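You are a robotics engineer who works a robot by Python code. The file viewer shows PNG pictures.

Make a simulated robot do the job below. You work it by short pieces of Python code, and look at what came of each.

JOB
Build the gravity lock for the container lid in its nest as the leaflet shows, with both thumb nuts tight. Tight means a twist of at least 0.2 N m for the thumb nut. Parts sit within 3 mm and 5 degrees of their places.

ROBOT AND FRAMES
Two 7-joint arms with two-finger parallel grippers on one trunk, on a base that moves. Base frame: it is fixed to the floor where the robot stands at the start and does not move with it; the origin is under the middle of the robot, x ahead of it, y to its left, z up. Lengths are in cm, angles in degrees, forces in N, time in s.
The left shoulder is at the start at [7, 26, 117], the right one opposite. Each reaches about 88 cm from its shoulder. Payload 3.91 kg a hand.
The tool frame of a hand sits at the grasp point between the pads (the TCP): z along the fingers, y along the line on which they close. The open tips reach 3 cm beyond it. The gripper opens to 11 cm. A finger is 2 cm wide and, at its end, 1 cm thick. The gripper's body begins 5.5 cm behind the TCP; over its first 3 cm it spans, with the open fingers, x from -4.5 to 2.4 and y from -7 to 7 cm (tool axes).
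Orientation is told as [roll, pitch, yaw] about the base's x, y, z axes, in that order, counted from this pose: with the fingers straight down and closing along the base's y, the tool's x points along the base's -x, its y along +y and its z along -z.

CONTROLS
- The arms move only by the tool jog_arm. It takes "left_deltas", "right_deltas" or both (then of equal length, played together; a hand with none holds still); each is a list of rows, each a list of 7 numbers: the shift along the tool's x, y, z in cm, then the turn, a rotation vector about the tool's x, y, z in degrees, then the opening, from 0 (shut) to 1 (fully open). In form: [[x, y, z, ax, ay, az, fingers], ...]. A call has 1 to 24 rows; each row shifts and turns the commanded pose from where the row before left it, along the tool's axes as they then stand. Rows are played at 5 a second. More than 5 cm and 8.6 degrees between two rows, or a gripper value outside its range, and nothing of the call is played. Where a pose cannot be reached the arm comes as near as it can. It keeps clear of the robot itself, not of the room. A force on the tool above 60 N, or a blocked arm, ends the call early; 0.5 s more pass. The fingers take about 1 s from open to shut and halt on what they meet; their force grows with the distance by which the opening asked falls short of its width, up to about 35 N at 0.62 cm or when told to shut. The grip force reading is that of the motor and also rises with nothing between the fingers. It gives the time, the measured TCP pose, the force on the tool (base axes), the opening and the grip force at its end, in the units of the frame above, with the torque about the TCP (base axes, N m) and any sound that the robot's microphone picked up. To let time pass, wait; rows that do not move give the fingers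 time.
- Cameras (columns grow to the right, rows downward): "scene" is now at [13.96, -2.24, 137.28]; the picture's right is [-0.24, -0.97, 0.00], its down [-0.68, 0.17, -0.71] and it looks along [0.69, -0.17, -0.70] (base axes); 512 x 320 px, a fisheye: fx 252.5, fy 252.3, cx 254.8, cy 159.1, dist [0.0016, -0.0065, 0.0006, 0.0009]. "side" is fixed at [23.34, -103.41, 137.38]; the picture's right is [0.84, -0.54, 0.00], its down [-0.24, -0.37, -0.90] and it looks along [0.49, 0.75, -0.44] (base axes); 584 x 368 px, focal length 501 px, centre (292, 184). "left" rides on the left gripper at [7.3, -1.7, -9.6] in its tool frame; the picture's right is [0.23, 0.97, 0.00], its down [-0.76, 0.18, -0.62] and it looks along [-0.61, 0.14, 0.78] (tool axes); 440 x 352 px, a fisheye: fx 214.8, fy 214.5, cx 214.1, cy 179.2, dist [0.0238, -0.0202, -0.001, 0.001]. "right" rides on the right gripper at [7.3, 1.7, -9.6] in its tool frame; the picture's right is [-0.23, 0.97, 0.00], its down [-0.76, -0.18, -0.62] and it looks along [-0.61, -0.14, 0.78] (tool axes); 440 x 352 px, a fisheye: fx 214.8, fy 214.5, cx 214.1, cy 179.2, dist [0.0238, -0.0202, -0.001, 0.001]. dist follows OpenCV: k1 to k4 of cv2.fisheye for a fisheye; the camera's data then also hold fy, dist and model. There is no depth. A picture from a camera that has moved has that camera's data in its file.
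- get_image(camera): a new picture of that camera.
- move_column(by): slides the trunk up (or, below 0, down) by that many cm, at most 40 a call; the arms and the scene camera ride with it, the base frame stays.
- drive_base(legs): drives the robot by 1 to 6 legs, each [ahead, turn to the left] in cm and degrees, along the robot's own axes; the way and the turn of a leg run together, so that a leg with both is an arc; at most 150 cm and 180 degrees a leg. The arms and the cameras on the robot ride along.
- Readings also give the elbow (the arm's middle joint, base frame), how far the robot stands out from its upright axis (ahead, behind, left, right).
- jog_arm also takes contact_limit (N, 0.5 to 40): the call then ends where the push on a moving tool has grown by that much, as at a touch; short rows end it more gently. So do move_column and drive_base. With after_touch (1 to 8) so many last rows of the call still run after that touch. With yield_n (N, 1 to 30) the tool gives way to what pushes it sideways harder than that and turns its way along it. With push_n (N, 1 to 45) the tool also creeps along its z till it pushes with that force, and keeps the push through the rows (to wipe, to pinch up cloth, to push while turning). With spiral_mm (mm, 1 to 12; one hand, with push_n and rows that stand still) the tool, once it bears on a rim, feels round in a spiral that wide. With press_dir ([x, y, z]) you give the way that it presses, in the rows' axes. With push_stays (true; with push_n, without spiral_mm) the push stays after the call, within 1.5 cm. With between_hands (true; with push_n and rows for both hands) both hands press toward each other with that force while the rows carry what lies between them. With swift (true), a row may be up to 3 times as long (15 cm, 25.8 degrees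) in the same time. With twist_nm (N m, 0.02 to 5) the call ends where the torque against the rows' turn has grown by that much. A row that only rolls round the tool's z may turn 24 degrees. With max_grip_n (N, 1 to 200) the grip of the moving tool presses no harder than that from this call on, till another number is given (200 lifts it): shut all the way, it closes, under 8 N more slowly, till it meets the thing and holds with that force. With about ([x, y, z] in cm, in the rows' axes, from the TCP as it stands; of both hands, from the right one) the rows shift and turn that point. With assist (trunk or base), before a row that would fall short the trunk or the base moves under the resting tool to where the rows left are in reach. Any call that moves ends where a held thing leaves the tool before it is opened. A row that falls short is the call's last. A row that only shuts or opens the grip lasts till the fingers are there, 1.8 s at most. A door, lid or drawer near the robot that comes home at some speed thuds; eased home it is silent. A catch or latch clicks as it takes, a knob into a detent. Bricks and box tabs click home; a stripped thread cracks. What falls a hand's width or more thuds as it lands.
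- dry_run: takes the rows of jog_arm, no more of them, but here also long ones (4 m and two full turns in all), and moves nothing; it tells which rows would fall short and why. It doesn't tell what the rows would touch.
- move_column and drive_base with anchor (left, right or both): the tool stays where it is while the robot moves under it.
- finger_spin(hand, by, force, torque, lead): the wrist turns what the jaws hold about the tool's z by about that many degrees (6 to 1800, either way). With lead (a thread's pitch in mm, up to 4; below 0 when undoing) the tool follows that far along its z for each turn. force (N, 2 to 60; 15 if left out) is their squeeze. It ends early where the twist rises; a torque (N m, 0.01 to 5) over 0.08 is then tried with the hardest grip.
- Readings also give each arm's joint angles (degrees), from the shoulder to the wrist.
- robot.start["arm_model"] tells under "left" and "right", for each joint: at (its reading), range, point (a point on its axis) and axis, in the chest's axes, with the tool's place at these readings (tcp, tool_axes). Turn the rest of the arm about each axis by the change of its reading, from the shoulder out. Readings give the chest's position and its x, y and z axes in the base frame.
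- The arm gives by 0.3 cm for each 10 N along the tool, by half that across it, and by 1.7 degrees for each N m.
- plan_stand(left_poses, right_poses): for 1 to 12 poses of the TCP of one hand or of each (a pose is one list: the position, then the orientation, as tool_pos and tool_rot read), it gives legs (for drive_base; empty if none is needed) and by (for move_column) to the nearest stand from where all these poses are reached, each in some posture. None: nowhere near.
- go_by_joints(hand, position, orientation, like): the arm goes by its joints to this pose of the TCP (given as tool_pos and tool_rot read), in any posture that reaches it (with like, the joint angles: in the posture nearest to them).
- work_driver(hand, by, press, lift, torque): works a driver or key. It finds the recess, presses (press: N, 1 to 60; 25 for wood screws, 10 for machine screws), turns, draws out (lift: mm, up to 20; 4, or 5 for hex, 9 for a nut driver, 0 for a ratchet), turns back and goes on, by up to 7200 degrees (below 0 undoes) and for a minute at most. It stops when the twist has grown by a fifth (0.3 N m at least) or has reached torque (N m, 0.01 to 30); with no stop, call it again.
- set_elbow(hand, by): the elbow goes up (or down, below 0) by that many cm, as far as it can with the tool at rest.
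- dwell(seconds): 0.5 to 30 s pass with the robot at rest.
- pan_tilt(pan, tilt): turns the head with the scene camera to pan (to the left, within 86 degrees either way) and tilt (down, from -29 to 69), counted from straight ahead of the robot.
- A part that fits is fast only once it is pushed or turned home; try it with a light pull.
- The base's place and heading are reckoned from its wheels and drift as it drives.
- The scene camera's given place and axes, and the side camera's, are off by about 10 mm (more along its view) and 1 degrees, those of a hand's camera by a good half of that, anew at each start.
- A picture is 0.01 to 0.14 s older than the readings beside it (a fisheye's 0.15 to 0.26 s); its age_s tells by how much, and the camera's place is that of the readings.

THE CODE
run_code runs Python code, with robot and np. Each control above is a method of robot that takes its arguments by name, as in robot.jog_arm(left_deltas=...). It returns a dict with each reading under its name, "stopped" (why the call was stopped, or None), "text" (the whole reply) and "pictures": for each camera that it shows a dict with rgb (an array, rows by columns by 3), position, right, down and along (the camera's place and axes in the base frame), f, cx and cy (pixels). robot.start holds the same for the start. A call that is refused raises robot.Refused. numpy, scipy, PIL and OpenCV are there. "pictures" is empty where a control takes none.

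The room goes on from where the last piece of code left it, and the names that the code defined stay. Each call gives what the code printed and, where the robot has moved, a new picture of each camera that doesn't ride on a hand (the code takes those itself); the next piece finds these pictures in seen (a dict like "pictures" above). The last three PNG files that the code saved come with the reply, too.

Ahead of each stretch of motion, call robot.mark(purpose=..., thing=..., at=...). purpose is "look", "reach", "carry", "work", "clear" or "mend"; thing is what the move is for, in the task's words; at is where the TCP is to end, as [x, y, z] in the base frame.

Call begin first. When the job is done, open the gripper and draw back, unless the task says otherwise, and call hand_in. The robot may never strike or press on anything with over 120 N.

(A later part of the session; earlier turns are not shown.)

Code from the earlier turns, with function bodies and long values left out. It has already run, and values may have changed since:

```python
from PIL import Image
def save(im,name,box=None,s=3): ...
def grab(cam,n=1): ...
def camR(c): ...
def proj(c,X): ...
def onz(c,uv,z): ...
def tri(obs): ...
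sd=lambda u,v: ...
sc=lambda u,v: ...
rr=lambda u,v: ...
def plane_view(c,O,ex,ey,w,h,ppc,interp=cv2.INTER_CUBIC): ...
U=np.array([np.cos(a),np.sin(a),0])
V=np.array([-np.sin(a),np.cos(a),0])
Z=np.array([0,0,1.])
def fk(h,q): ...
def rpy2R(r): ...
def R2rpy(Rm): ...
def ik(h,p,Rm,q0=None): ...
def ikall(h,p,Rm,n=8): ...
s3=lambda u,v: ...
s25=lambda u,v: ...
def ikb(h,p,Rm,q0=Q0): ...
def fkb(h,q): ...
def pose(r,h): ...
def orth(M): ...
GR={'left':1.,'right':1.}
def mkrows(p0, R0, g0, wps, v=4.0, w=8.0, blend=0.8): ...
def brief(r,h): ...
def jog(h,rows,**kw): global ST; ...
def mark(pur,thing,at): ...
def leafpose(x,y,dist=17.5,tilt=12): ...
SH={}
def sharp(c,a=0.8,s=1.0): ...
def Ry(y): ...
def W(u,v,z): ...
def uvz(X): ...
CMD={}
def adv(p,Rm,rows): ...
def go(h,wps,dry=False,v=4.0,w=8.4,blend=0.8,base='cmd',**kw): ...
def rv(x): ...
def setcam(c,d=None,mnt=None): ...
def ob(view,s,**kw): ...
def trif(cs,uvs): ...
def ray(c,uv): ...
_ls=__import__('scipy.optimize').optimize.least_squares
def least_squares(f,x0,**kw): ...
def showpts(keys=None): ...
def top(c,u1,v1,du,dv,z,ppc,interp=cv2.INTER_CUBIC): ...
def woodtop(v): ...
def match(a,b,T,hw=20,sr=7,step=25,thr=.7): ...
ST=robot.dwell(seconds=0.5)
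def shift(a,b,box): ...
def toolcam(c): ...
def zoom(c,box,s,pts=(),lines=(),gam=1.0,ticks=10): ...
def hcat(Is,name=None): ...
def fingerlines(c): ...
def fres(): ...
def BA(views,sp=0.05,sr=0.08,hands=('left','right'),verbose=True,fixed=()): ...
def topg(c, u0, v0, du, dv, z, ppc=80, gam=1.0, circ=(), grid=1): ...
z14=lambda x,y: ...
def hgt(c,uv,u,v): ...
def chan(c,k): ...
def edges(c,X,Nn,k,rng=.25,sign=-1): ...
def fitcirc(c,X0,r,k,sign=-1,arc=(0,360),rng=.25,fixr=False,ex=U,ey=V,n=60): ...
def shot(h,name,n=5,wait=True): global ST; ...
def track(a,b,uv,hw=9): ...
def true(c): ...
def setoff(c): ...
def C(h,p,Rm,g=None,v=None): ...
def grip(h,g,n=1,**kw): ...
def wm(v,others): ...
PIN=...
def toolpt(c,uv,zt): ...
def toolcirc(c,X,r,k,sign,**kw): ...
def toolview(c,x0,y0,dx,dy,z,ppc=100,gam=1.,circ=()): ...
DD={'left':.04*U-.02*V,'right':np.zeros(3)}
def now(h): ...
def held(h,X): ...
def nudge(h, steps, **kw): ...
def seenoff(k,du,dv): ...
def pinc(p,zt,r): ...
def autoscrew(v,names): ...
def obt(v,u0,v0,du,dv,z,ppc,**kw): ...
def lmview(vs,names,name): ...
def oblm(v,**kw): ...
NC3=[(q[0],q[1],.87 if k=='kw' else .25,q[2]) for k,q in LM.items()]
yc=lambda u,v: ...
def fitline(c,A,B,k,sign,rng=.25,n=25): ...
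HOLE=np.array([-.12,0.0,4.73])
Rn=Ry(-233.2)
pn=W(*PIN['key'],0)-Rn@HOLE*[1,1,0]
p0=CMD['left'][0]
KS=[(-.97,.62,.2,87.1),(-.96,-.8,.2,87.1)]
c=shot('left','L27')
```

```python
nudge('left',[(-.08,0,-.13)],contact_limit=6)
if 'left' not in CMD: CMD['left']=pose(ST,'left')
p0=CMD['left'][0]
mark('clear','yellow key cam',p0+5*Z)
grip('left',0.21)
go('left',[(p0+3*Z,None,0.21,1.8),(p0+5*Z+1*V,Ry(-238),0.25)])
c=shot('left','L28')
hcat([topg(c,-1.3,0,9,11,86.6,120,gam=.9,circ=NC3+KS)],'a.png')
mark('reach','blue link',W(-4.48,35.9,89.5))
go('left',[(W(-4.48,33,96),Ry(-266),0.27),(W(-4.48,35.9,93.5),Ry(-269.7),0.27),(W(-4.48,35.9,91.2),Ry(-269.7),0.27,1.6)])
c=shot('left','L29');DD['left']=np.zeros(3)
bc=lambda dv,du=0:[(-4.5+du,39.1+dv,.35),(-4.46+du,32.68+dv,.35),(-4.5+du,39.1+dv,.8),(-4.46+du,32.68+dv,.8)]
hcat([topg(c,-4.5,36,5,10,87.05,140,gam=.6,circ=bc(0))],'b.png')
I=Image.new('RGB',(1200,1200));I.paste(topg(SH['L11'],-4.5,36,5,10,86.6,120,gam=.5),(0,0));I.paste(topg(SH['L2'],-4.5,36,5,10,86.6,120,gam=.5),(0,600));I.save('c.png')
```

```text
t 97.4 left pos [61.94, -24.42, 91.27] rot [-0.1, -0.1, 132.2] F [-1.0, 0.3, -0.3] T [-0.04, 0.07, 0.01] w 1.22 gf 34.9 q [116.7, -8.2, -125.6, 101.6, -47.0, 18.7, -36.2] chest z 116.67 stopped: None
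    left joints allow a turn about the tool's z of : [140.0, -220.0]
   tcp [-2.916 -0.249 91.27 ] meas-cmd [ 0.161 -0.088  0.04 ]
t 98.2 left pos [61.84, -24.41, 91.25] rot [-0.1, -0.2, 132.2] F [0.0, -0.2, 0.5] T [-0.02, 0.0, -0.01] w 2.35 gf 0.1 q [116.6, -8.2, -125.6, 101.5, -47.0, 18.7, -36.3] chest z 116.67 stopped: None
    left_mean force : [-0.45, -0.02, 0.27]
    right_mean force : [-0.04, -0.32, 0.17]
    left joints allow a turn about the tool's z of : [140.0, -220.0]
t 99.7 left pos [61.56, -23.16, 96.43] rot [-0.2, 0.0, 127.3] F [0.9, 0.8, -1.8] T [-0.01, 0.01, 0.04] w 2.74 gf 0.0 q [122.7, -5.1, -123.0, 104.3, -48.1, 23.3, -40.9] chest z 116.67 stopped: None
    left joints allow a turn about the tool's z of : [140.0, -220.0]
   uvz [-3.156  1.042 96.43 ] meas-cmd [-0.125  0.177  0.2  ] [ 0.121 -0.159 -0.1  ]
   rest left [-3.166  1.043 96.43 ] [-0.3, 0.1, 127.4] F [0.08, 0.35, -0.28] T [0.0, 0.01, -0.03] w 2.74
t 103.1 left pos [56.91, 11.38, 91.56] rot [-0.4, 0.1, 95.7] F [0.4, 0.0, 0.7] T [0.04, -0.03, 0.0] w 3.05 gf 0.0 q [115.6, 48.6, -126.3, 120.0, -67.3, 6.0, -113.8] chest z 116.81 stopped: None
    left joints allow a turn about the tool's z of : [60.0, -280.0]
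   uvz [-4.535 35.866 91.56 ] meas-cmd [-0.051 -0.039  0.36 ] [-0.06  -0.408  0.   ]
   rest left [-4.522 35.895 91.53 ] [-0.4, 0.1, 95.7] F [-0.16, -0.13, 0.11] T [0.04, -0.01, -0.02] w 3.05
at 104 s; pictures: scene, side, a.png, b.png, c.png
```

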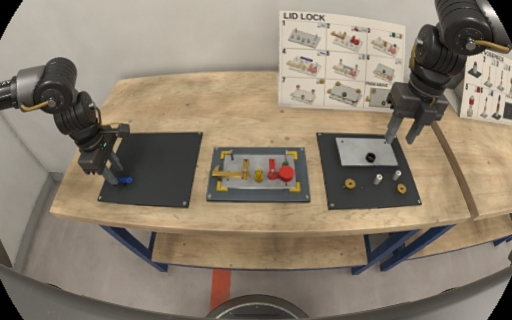

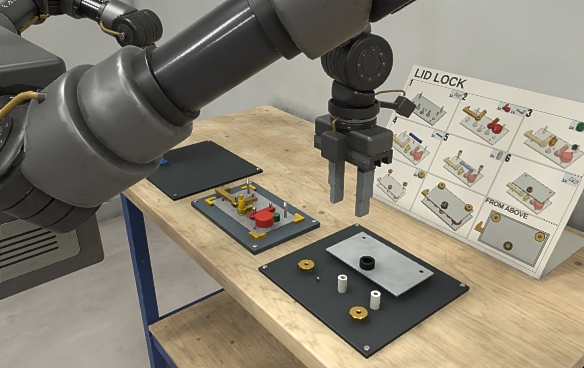

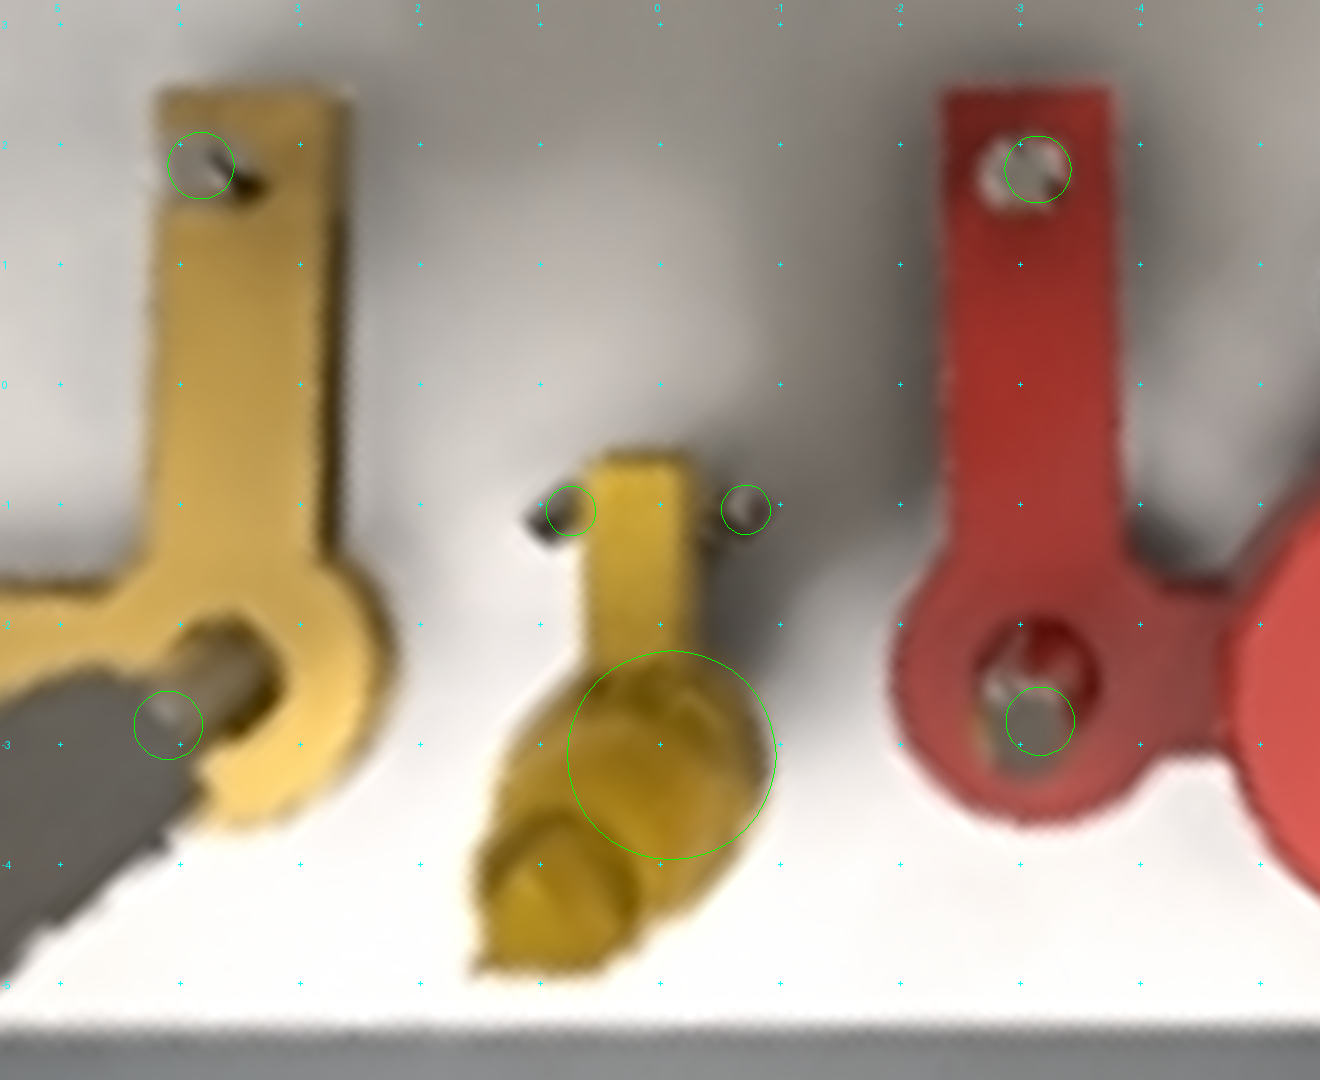

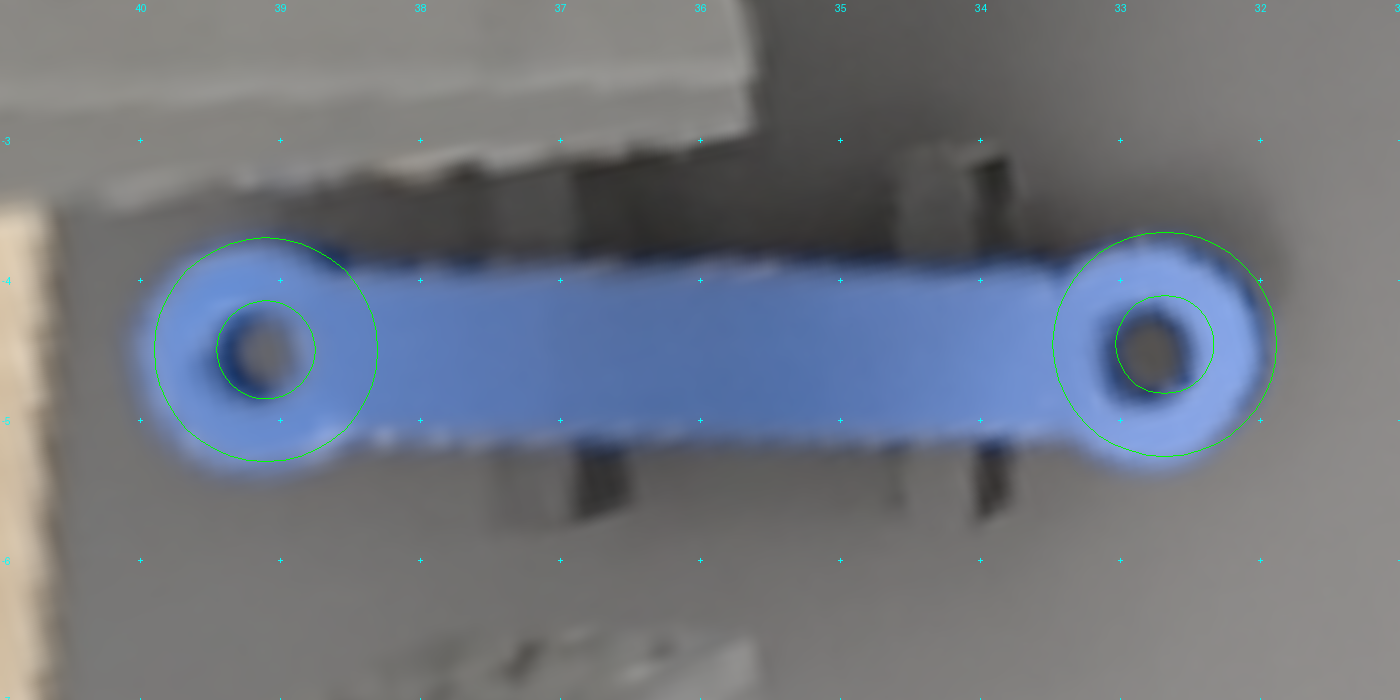

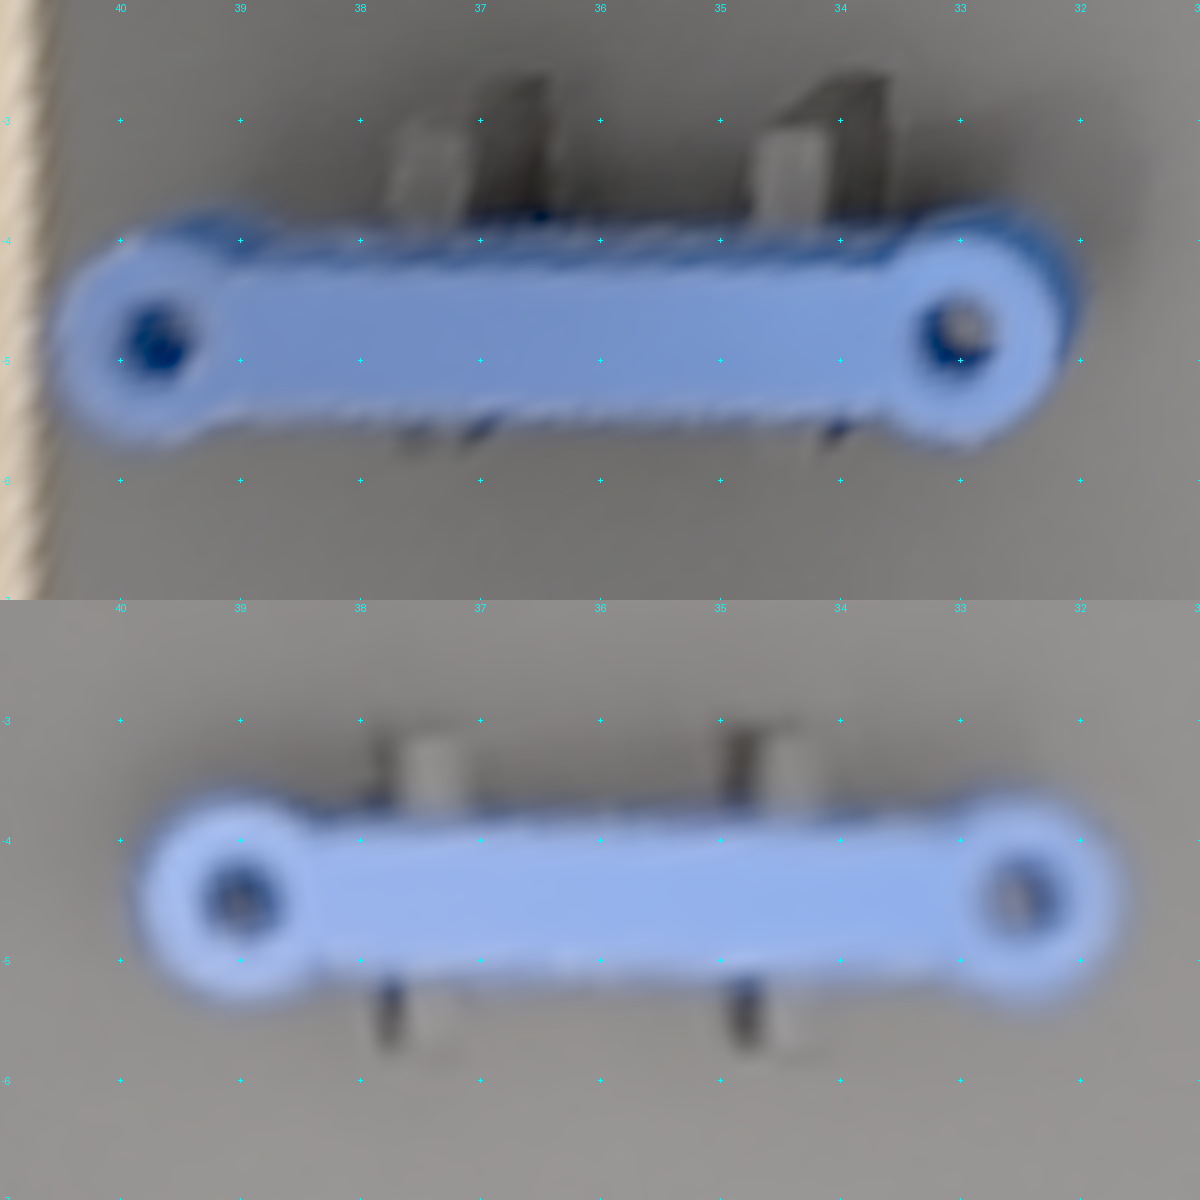

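```python
GR['left']=.22
nudge('left',[(0,.07,-.7),(0,0,-.5),(0,0,-.35),(0,0,-.25)],contact_limit=3)
c=shot('left','L30')
hcat([topg(c,-4.5,36,5,10,87.1,140,gam=.6,circ=bc(0))],'b.png')
p,Rm=true(c)
for v in (39.15,32.75):
    X,r,e=fitcirc(c,W(-4.52,v,87.1),.35,'blue',1);print(uvz(X),r,e,Rm.T@(X-p))
```

```text
t 105.0 left pos [56.78, 11.55, 89.55] rot [-0.4, 0.1, 95.7] F [0.6, -0.2, 0.3] T [0.02, 0.01, 0.01] w 2.45 gf 0.1 q [112.8, 48.7, -126.8, 119.3, -66.0, 3.5, -114.4] chest z 116.81 stopped: None
    left joints allow a turn about the tool's z of : [60.0, -280.0]
   tcp [-4.648 36.047 89.55 ] meas-cmd [-0.175  0.061  0.15 ]
   rest left [-4.647 36.057 89.54 ] [-0.4, 0.1, 95.7] F [0.32, -0.45, -0.19] T [0.02, 0.04, 0.02] w 2.45
[-4.624 39.192 87.1  ] 0.36456803773818913 0.01514297148728459 [-3.139 -0.022  2.435]
[-4.601 32.836 87.1  ] 0.37264901411750506 0.020061888585658973 [ 3.218 -0.013  2.446]
at 106 s; pictures: scene, side, b.png
```

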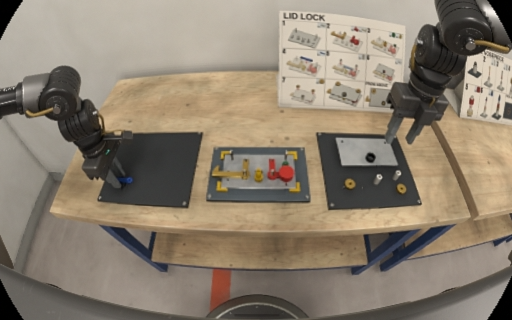

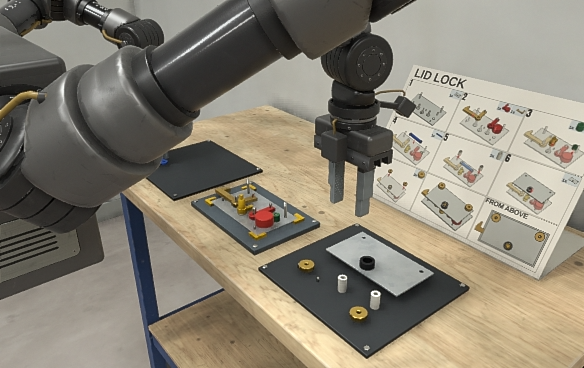

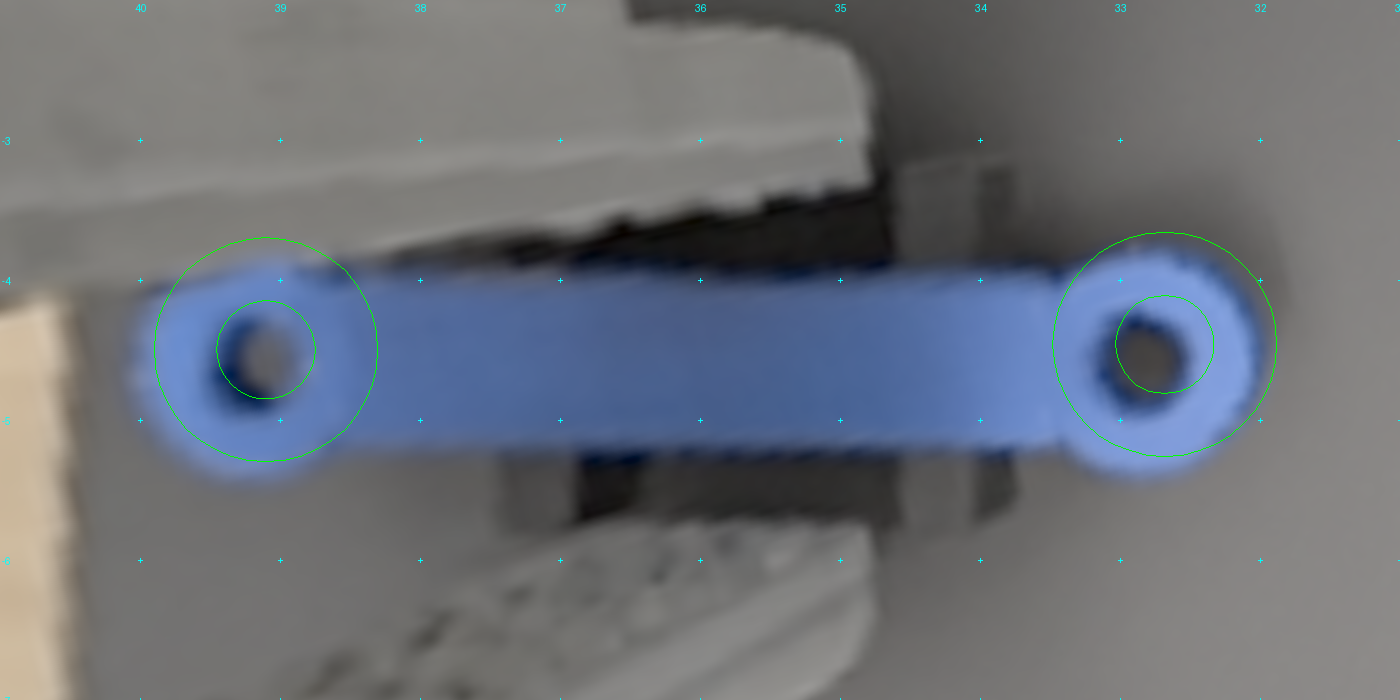

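```python
grip('left',0)
Rn=Ry(-270.1);pn=W(1.87,-.05,0)
mark('carry','blue link',pn+90.45*Z)
p0=CMD['left'][0]
go('left',[(p0+3.5*Z,None,0,2.5),(W(-3.5,30,95.3),Rn,0),(pn+95.3*Z,Rn,0),(pn+92.1*Z,Rn,0,1.6)])
c=shot('left','L31')
save(c,'a.png',None,2.5)
lk=[(3.22,0,.36,2.44),(-3.14,0,.36,2.44),(3.22,0,.8,2.44),(-3.14,0,.8,2.44)]
I=Image.new('RGB',(1000,1100));I.paste(toolview(SH['L30'],0,0,10,4,2.44,110,circ=lk),(0,0));I.paste(toolview(c,0,0,10,4,2.44,110,circ=lk),(460,0));I.save('b.png')
print(held('left',[3.22,0,2.94]),held('left',[-3.14,0,2.94]))
hcat([topg(c,0,.5,7,11,87.5,135,gam=.9,circ=NC3)],'c.png')
```

```text
t 106.1 left pos [56.79, 11.57, 89.54] rot [-0.4, 0.1, 95.7] F [-0.7, 0.4, 0.9] T [0.01, 0.04, -0.03] w 1.08 gf 34.7 q [112.8, 48.7, -126.8, 119.2, -66.0, 3.5, -114.5] chest z 116.81 stopped: None
    left_mean force : [0.12, -0.15, 0.34]
    right_mean force : [-0.14, -0.17, -0.06]
    left joints allow a turn about the tool's z of : [60.0, -280.0]
t 109.4 left pos [66.58, -23.77, 92.23] rot [-0.4, -0.2, 95.3] F [0.2, -0.1, -0.5] T [-0.03, 0.0, -0.01] w 1.08 gf 35.1 q [107.5, -4.5, -113.5, 88.6, -65.7, 17.6, -88.3] chest z 116.76 stopped: None
    left joints allow a turn about the tool's z of : [100.0, -260.0]
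   uvz [ 1.784 -0.038 92.23 ] meas-cmd [-0.086  0.004  0.13 ] [ 0.236 -0.38  -0.001]
   rest left [ 1.835 -0.033 92.22 ] [-0.4, -0.3, 95.3] F [-0.22, -0.32, 0.11] T [0.0, -0.02, -0.03] w 1.08
[ 1.85  -3.237 89.263] [ 1.861  3.122 89.297]
at 110 s; pictures: scene, side, a.png, b.png, c.png
```

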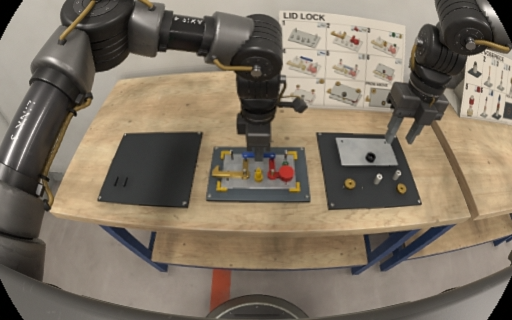

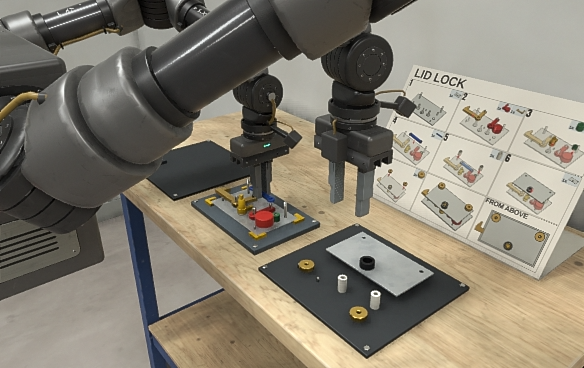

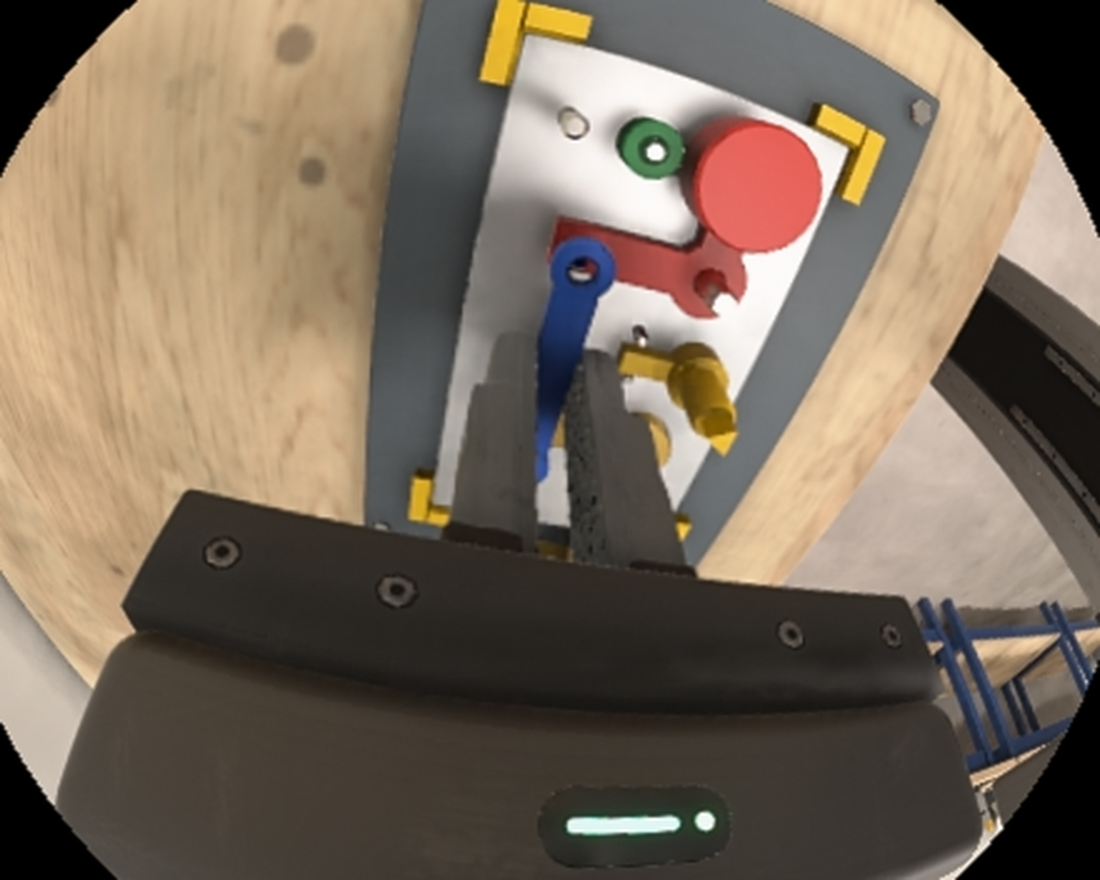

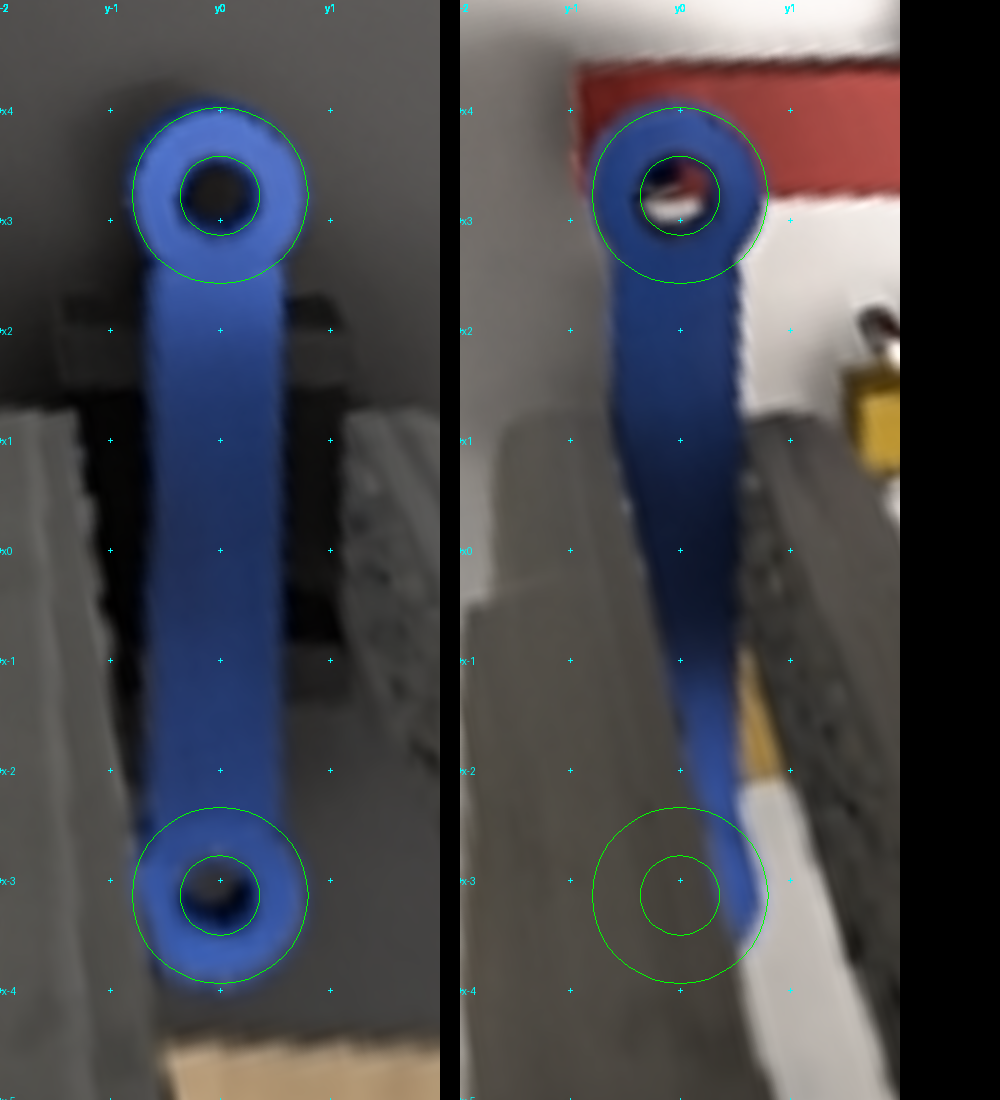

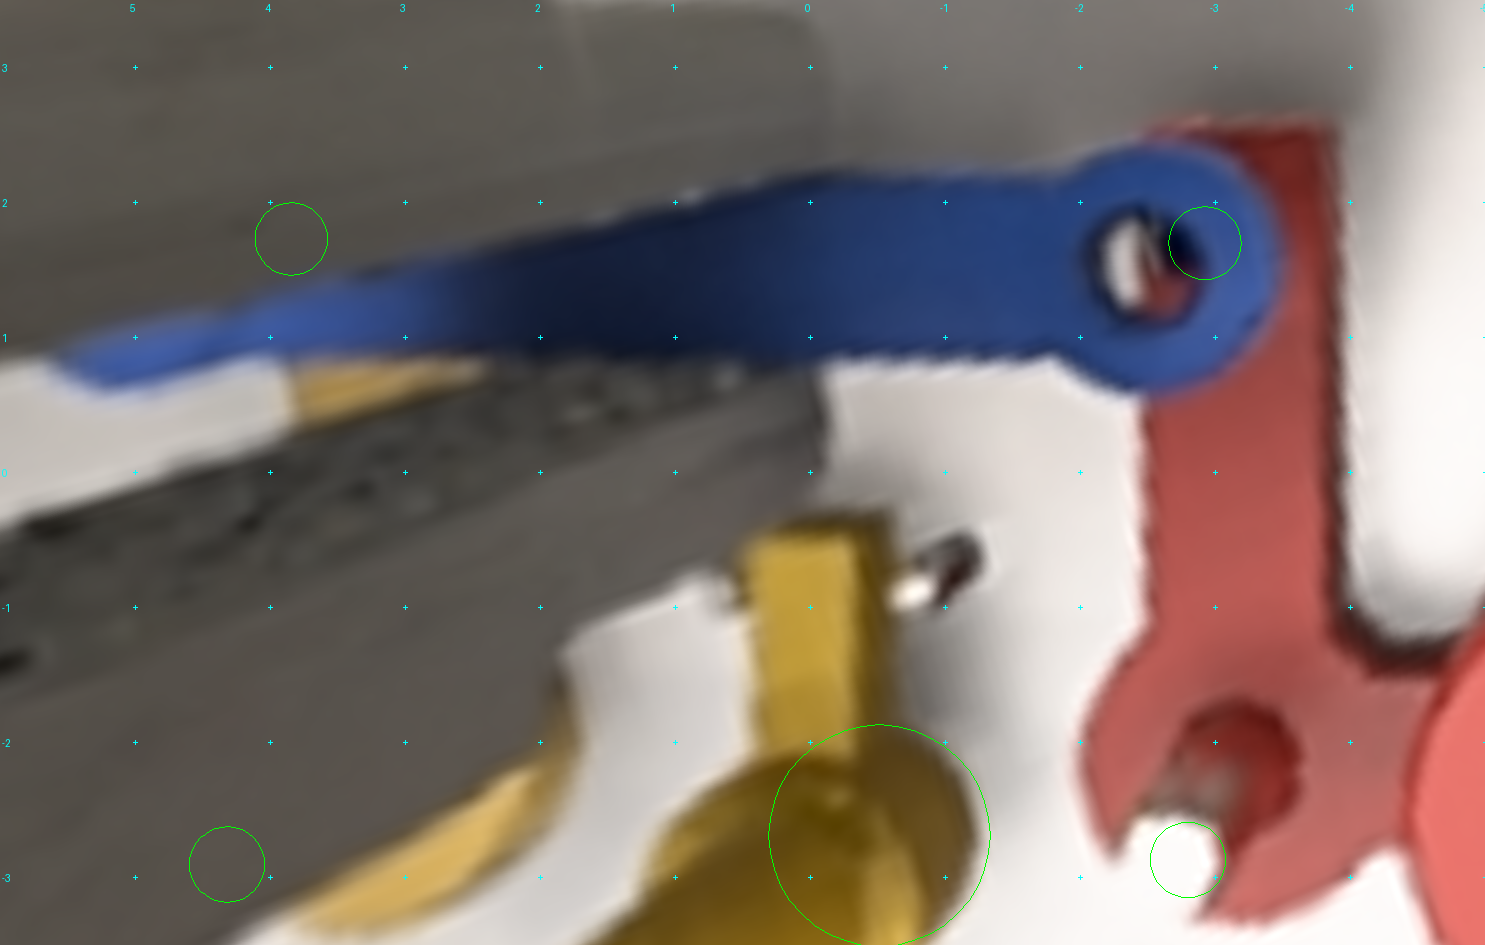

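```python
nudge('left',[(0,.05,-.3),(0,0,-.3)],contact_limit=3)
c=shot('left','L32');print(held('left',[3.22,-.03,2.94]),held('left',[-3.14,-.03,2.94]))
hcat([topg(c,0.5,-2,8,12,87.5,125,gam=.8,circ=NC3+[(*PIN['green'],.25,88.05)])],'c.png')
```

```text
t 110.9 left pos [66.66, -23.64, 91.65] rot [-0.4, -0.3, 95.3] F [0.1, -0.1, 0.2] T [-0.02, -0.01, -0.01] w 1.08 gf 35.3 q [106.8, -4.4, -114.0, 88.5, -65.4, 17.0, -88.5] chest z 116.72 stopped: None
    left joints allow a turn about the tool's z of : [100.0, -260.0]
   tcp [ 1.876  0.084 91.65 ] meas-cmd [-0.002  0.084  0.15 ]
   rest left [ 1.905  0.071 91.62 ] [-0.4, -0.3, 95.3] F [0.08, -0.37, -0.2] T [0.05, 0.02, 0.02] w 1.08
[ 1.95  -3.134 88.663] [ 1.961  3.226 88.697]
at 111 s; pictures: scene, side, c.png
```

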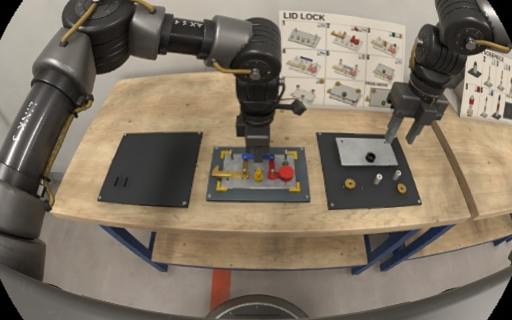

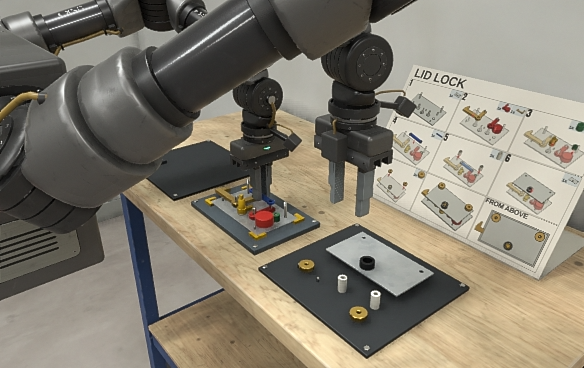

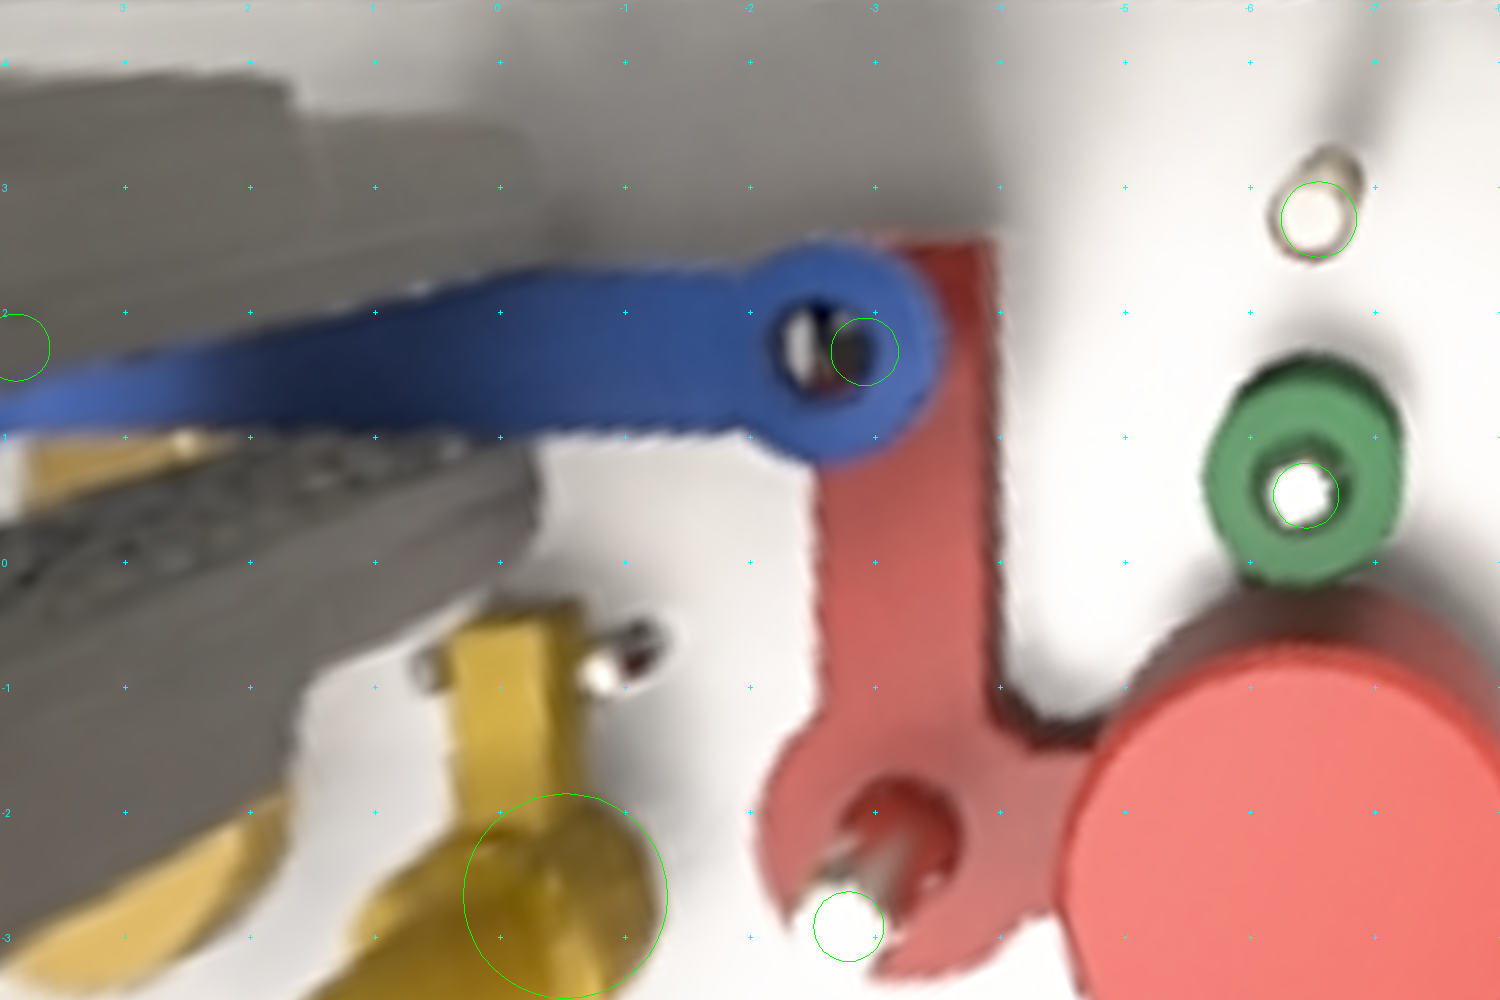

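```python
seenoff('L32',.02,.04)
nudge('left',[(-.07,-.08,-.08)]+[(0,0,-.16)]*5+[(0,0,-.12)]*2,contact_limit=5)
c=shot('left','L33');print(held('left',[3.22,-.03,2.94]),held('left',[-3.14,-.03,2.94]))
hcat([topg(c,0.5,-1,8,13,87.5,115,gam=.8,circ=NC3+[(*PIN['green'],.25,88.05)])],'c.png')
s=grab('scene',4);d=grab('side',4);hcat([zoom(s,(210,140,310,200),8),zoom(d,(205,175,305,235),8)],'a.png')
```

```text
t 113.4 left pos [66.58, -23.79, 90.46] rot [-0.4, -0.3, 95.3] F [0.1, 0.3, 0.3] T [-0.01, 0.02, 0.0] w 1.08 gf 34.9 q [105.6, -4.7, -114.6, 87.9, -64.9, 16.0, -88.7] chest z 116.72 stopped: None
    left joints allow a turn about the tool's z of : [100.0, -260.0]
   tcp [ 1.762 -0.098 90.46 ] meas-cmd [-0.02  0.02  0.08]
   rest left [ 1.782 -0.068 90.46 ] [-0.4, -0.3, 95.3] F [-0.04, 0.29, 0.05] T [0.0, 0.01, 0.01] w 1.08
[ 1.806 -3.313 87.503] [ 1.818  3.047 87.537]
at 114 s; pictures: scene, side, c.png, a.png
```

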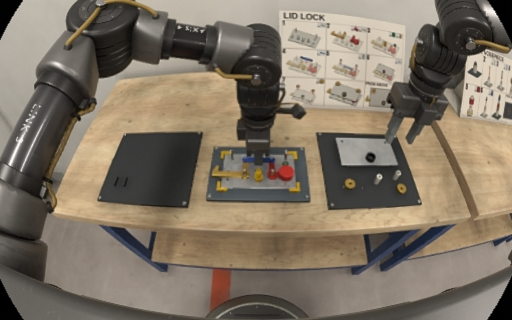

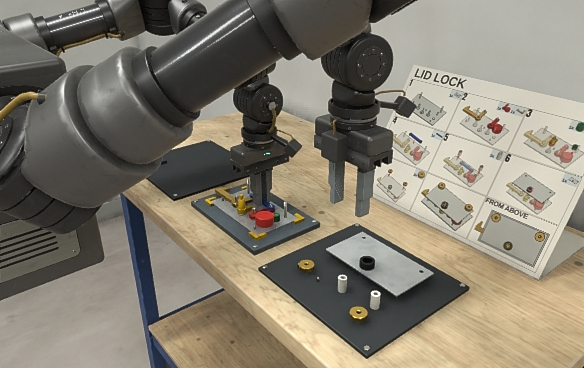

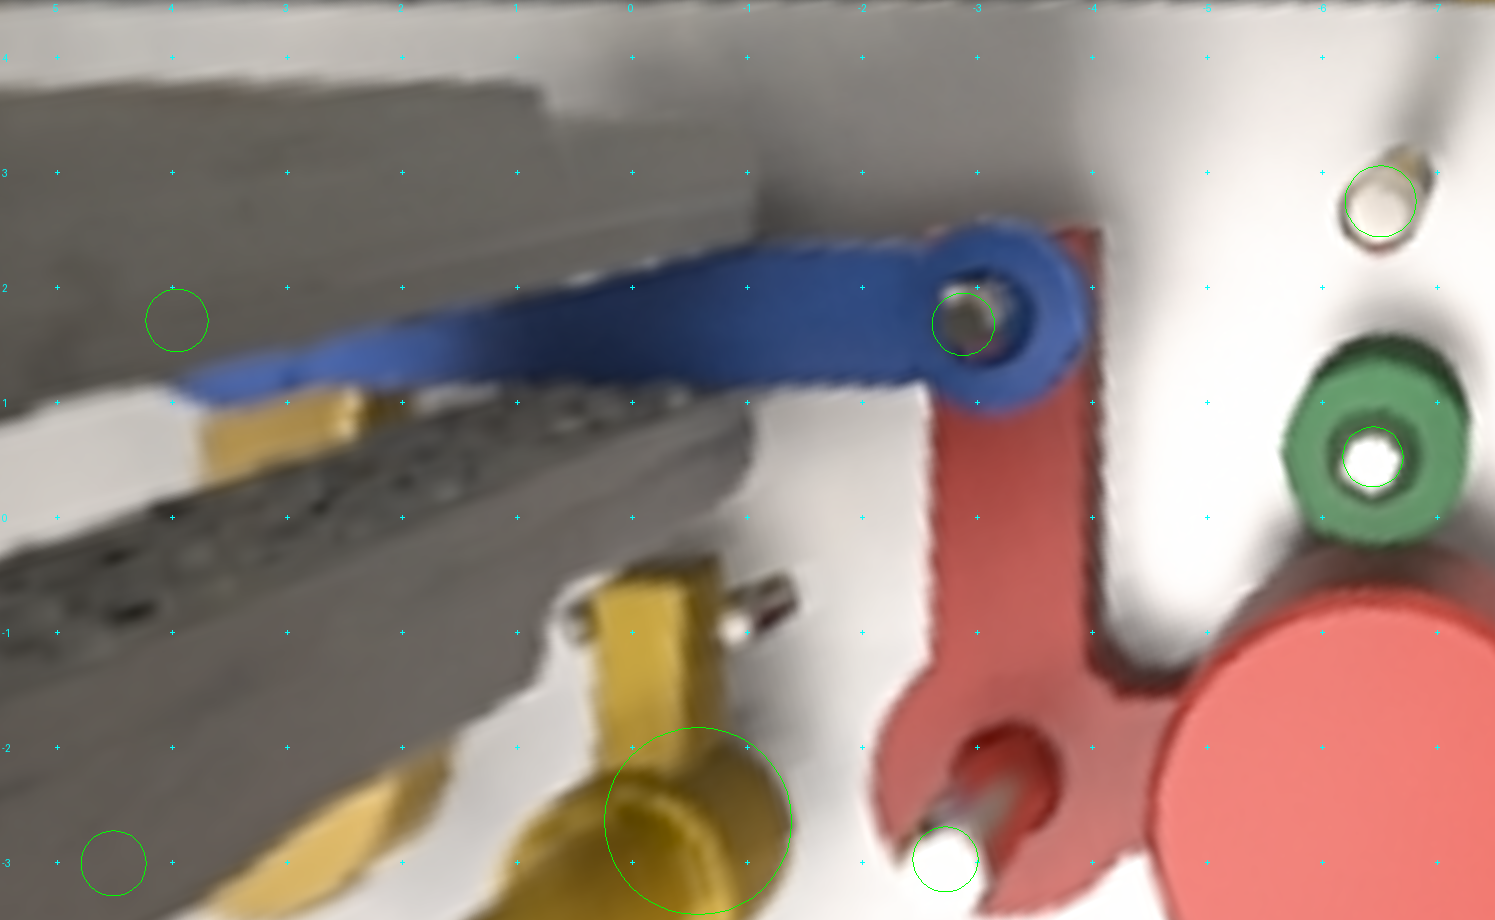

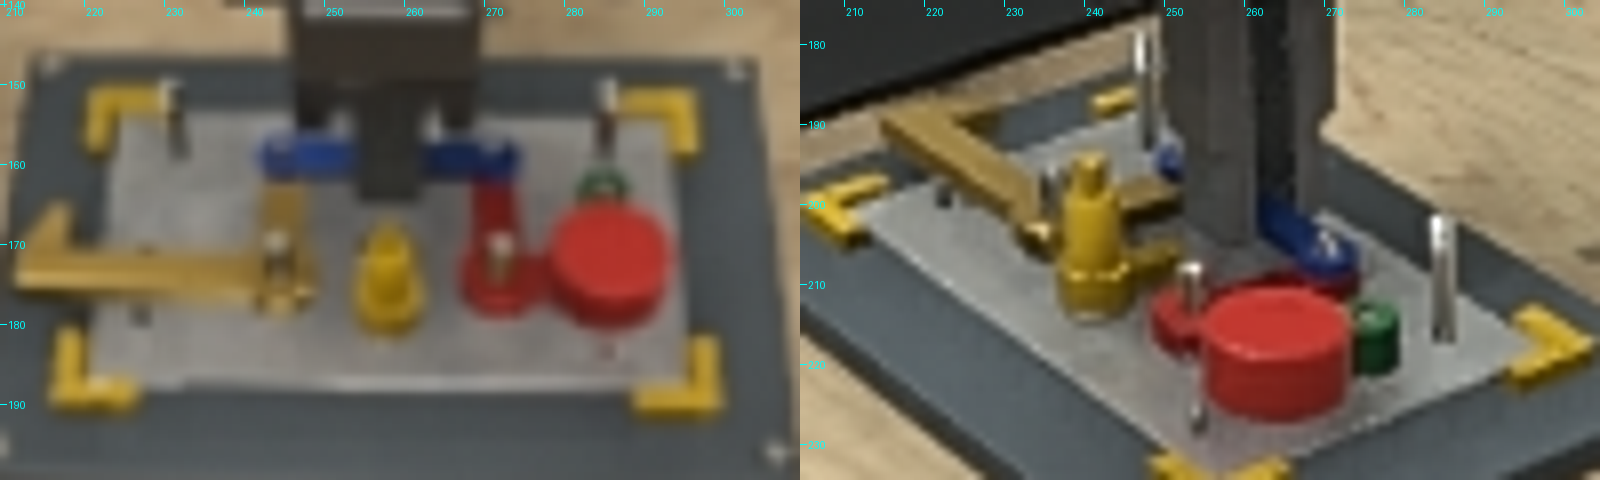

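```python
nudge('left',[(0,0,-.12)],contact_limit=4)
if 'left' not in CMD: CMD['left']=pose(ST,'left')
p0=CMD['left'][0]
mark('clear','blue link',W(2,30,101))
grip('left',0.18)
go('left',[(p0+2*Z,None,0.18,1.8),(p0+5.5*Z+3*V,Ry(-255),0.45)])
c=shot('left','L34')
hcat([topg(c,-.5,1,10,17,87.5,90,gam=.9,circ=NC3+KS)],'a.png')
```

```text
t 114.4 left pos [66.58, -23.8, 90.46] rot [-0.4, -0.3, 95.4] F [-0.2, -0.6, -0.1] T [0.01, 0.01, -0.02] w 1.08 gf 35.1 q [105.6, -4.7, -114.6, 87.9, -64.9, 16.0, -88.7] chest z 116.72 stopped: None
    left joints allow a turn about the tool's z of : [100.0, -260.0]
   tcp [ 1.762 -0.108 90.46 ] meas-cmd [-0.02  0.01  0.2 ]
t 115.0 left pos [66.65, -23.85, 90.43] rot [-0.4, -0.3, 95.4] F [0.5, 0.0, -0.5] T [0.02, 0.01, -0.01] w 1.97 gf 0.0 q [105.4, -4.8, -114.7, 87.8, -64.8, 16.0, -88.7] chest z 116.71 stopped: None
    left_mean force : [-0.23, -0.03, 0.43]
    right_mean force : [-0.06, -0.01, 0.17]
    left joints allow a turn about the tool's z of : [100.0, -260.0]
t 116.3 left pos [66.37, -20.9, 95.92] rot [-0.6, -0.1, 110.3] F [-0.5, -0.2, -0.6] T [-0.01, 0.02, -0.02] w 4.94 gf 0.0 q [110.1, 0.8, -109.6, 92.8, -70.0, 18.7, -74.5] chest z 116.71 stopped: None
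    left joints allow a turn about the tool's z of : [110.0, -250.0]
   uvz [ 1.845  2.839 95.92 ] meas-cmd [ 0.053 -0.076  0.16 ] [ 0.302 -0.528 -0.101]
   rest left [ 1.797  2.753 95.88 ] [-0.4, -0.1, 110.3] F [0.23, -0.15, -0.09] T [-0.03, 0.02, -0.01] w 4.94
at 117 s; pictures: scene, side, a.png
```

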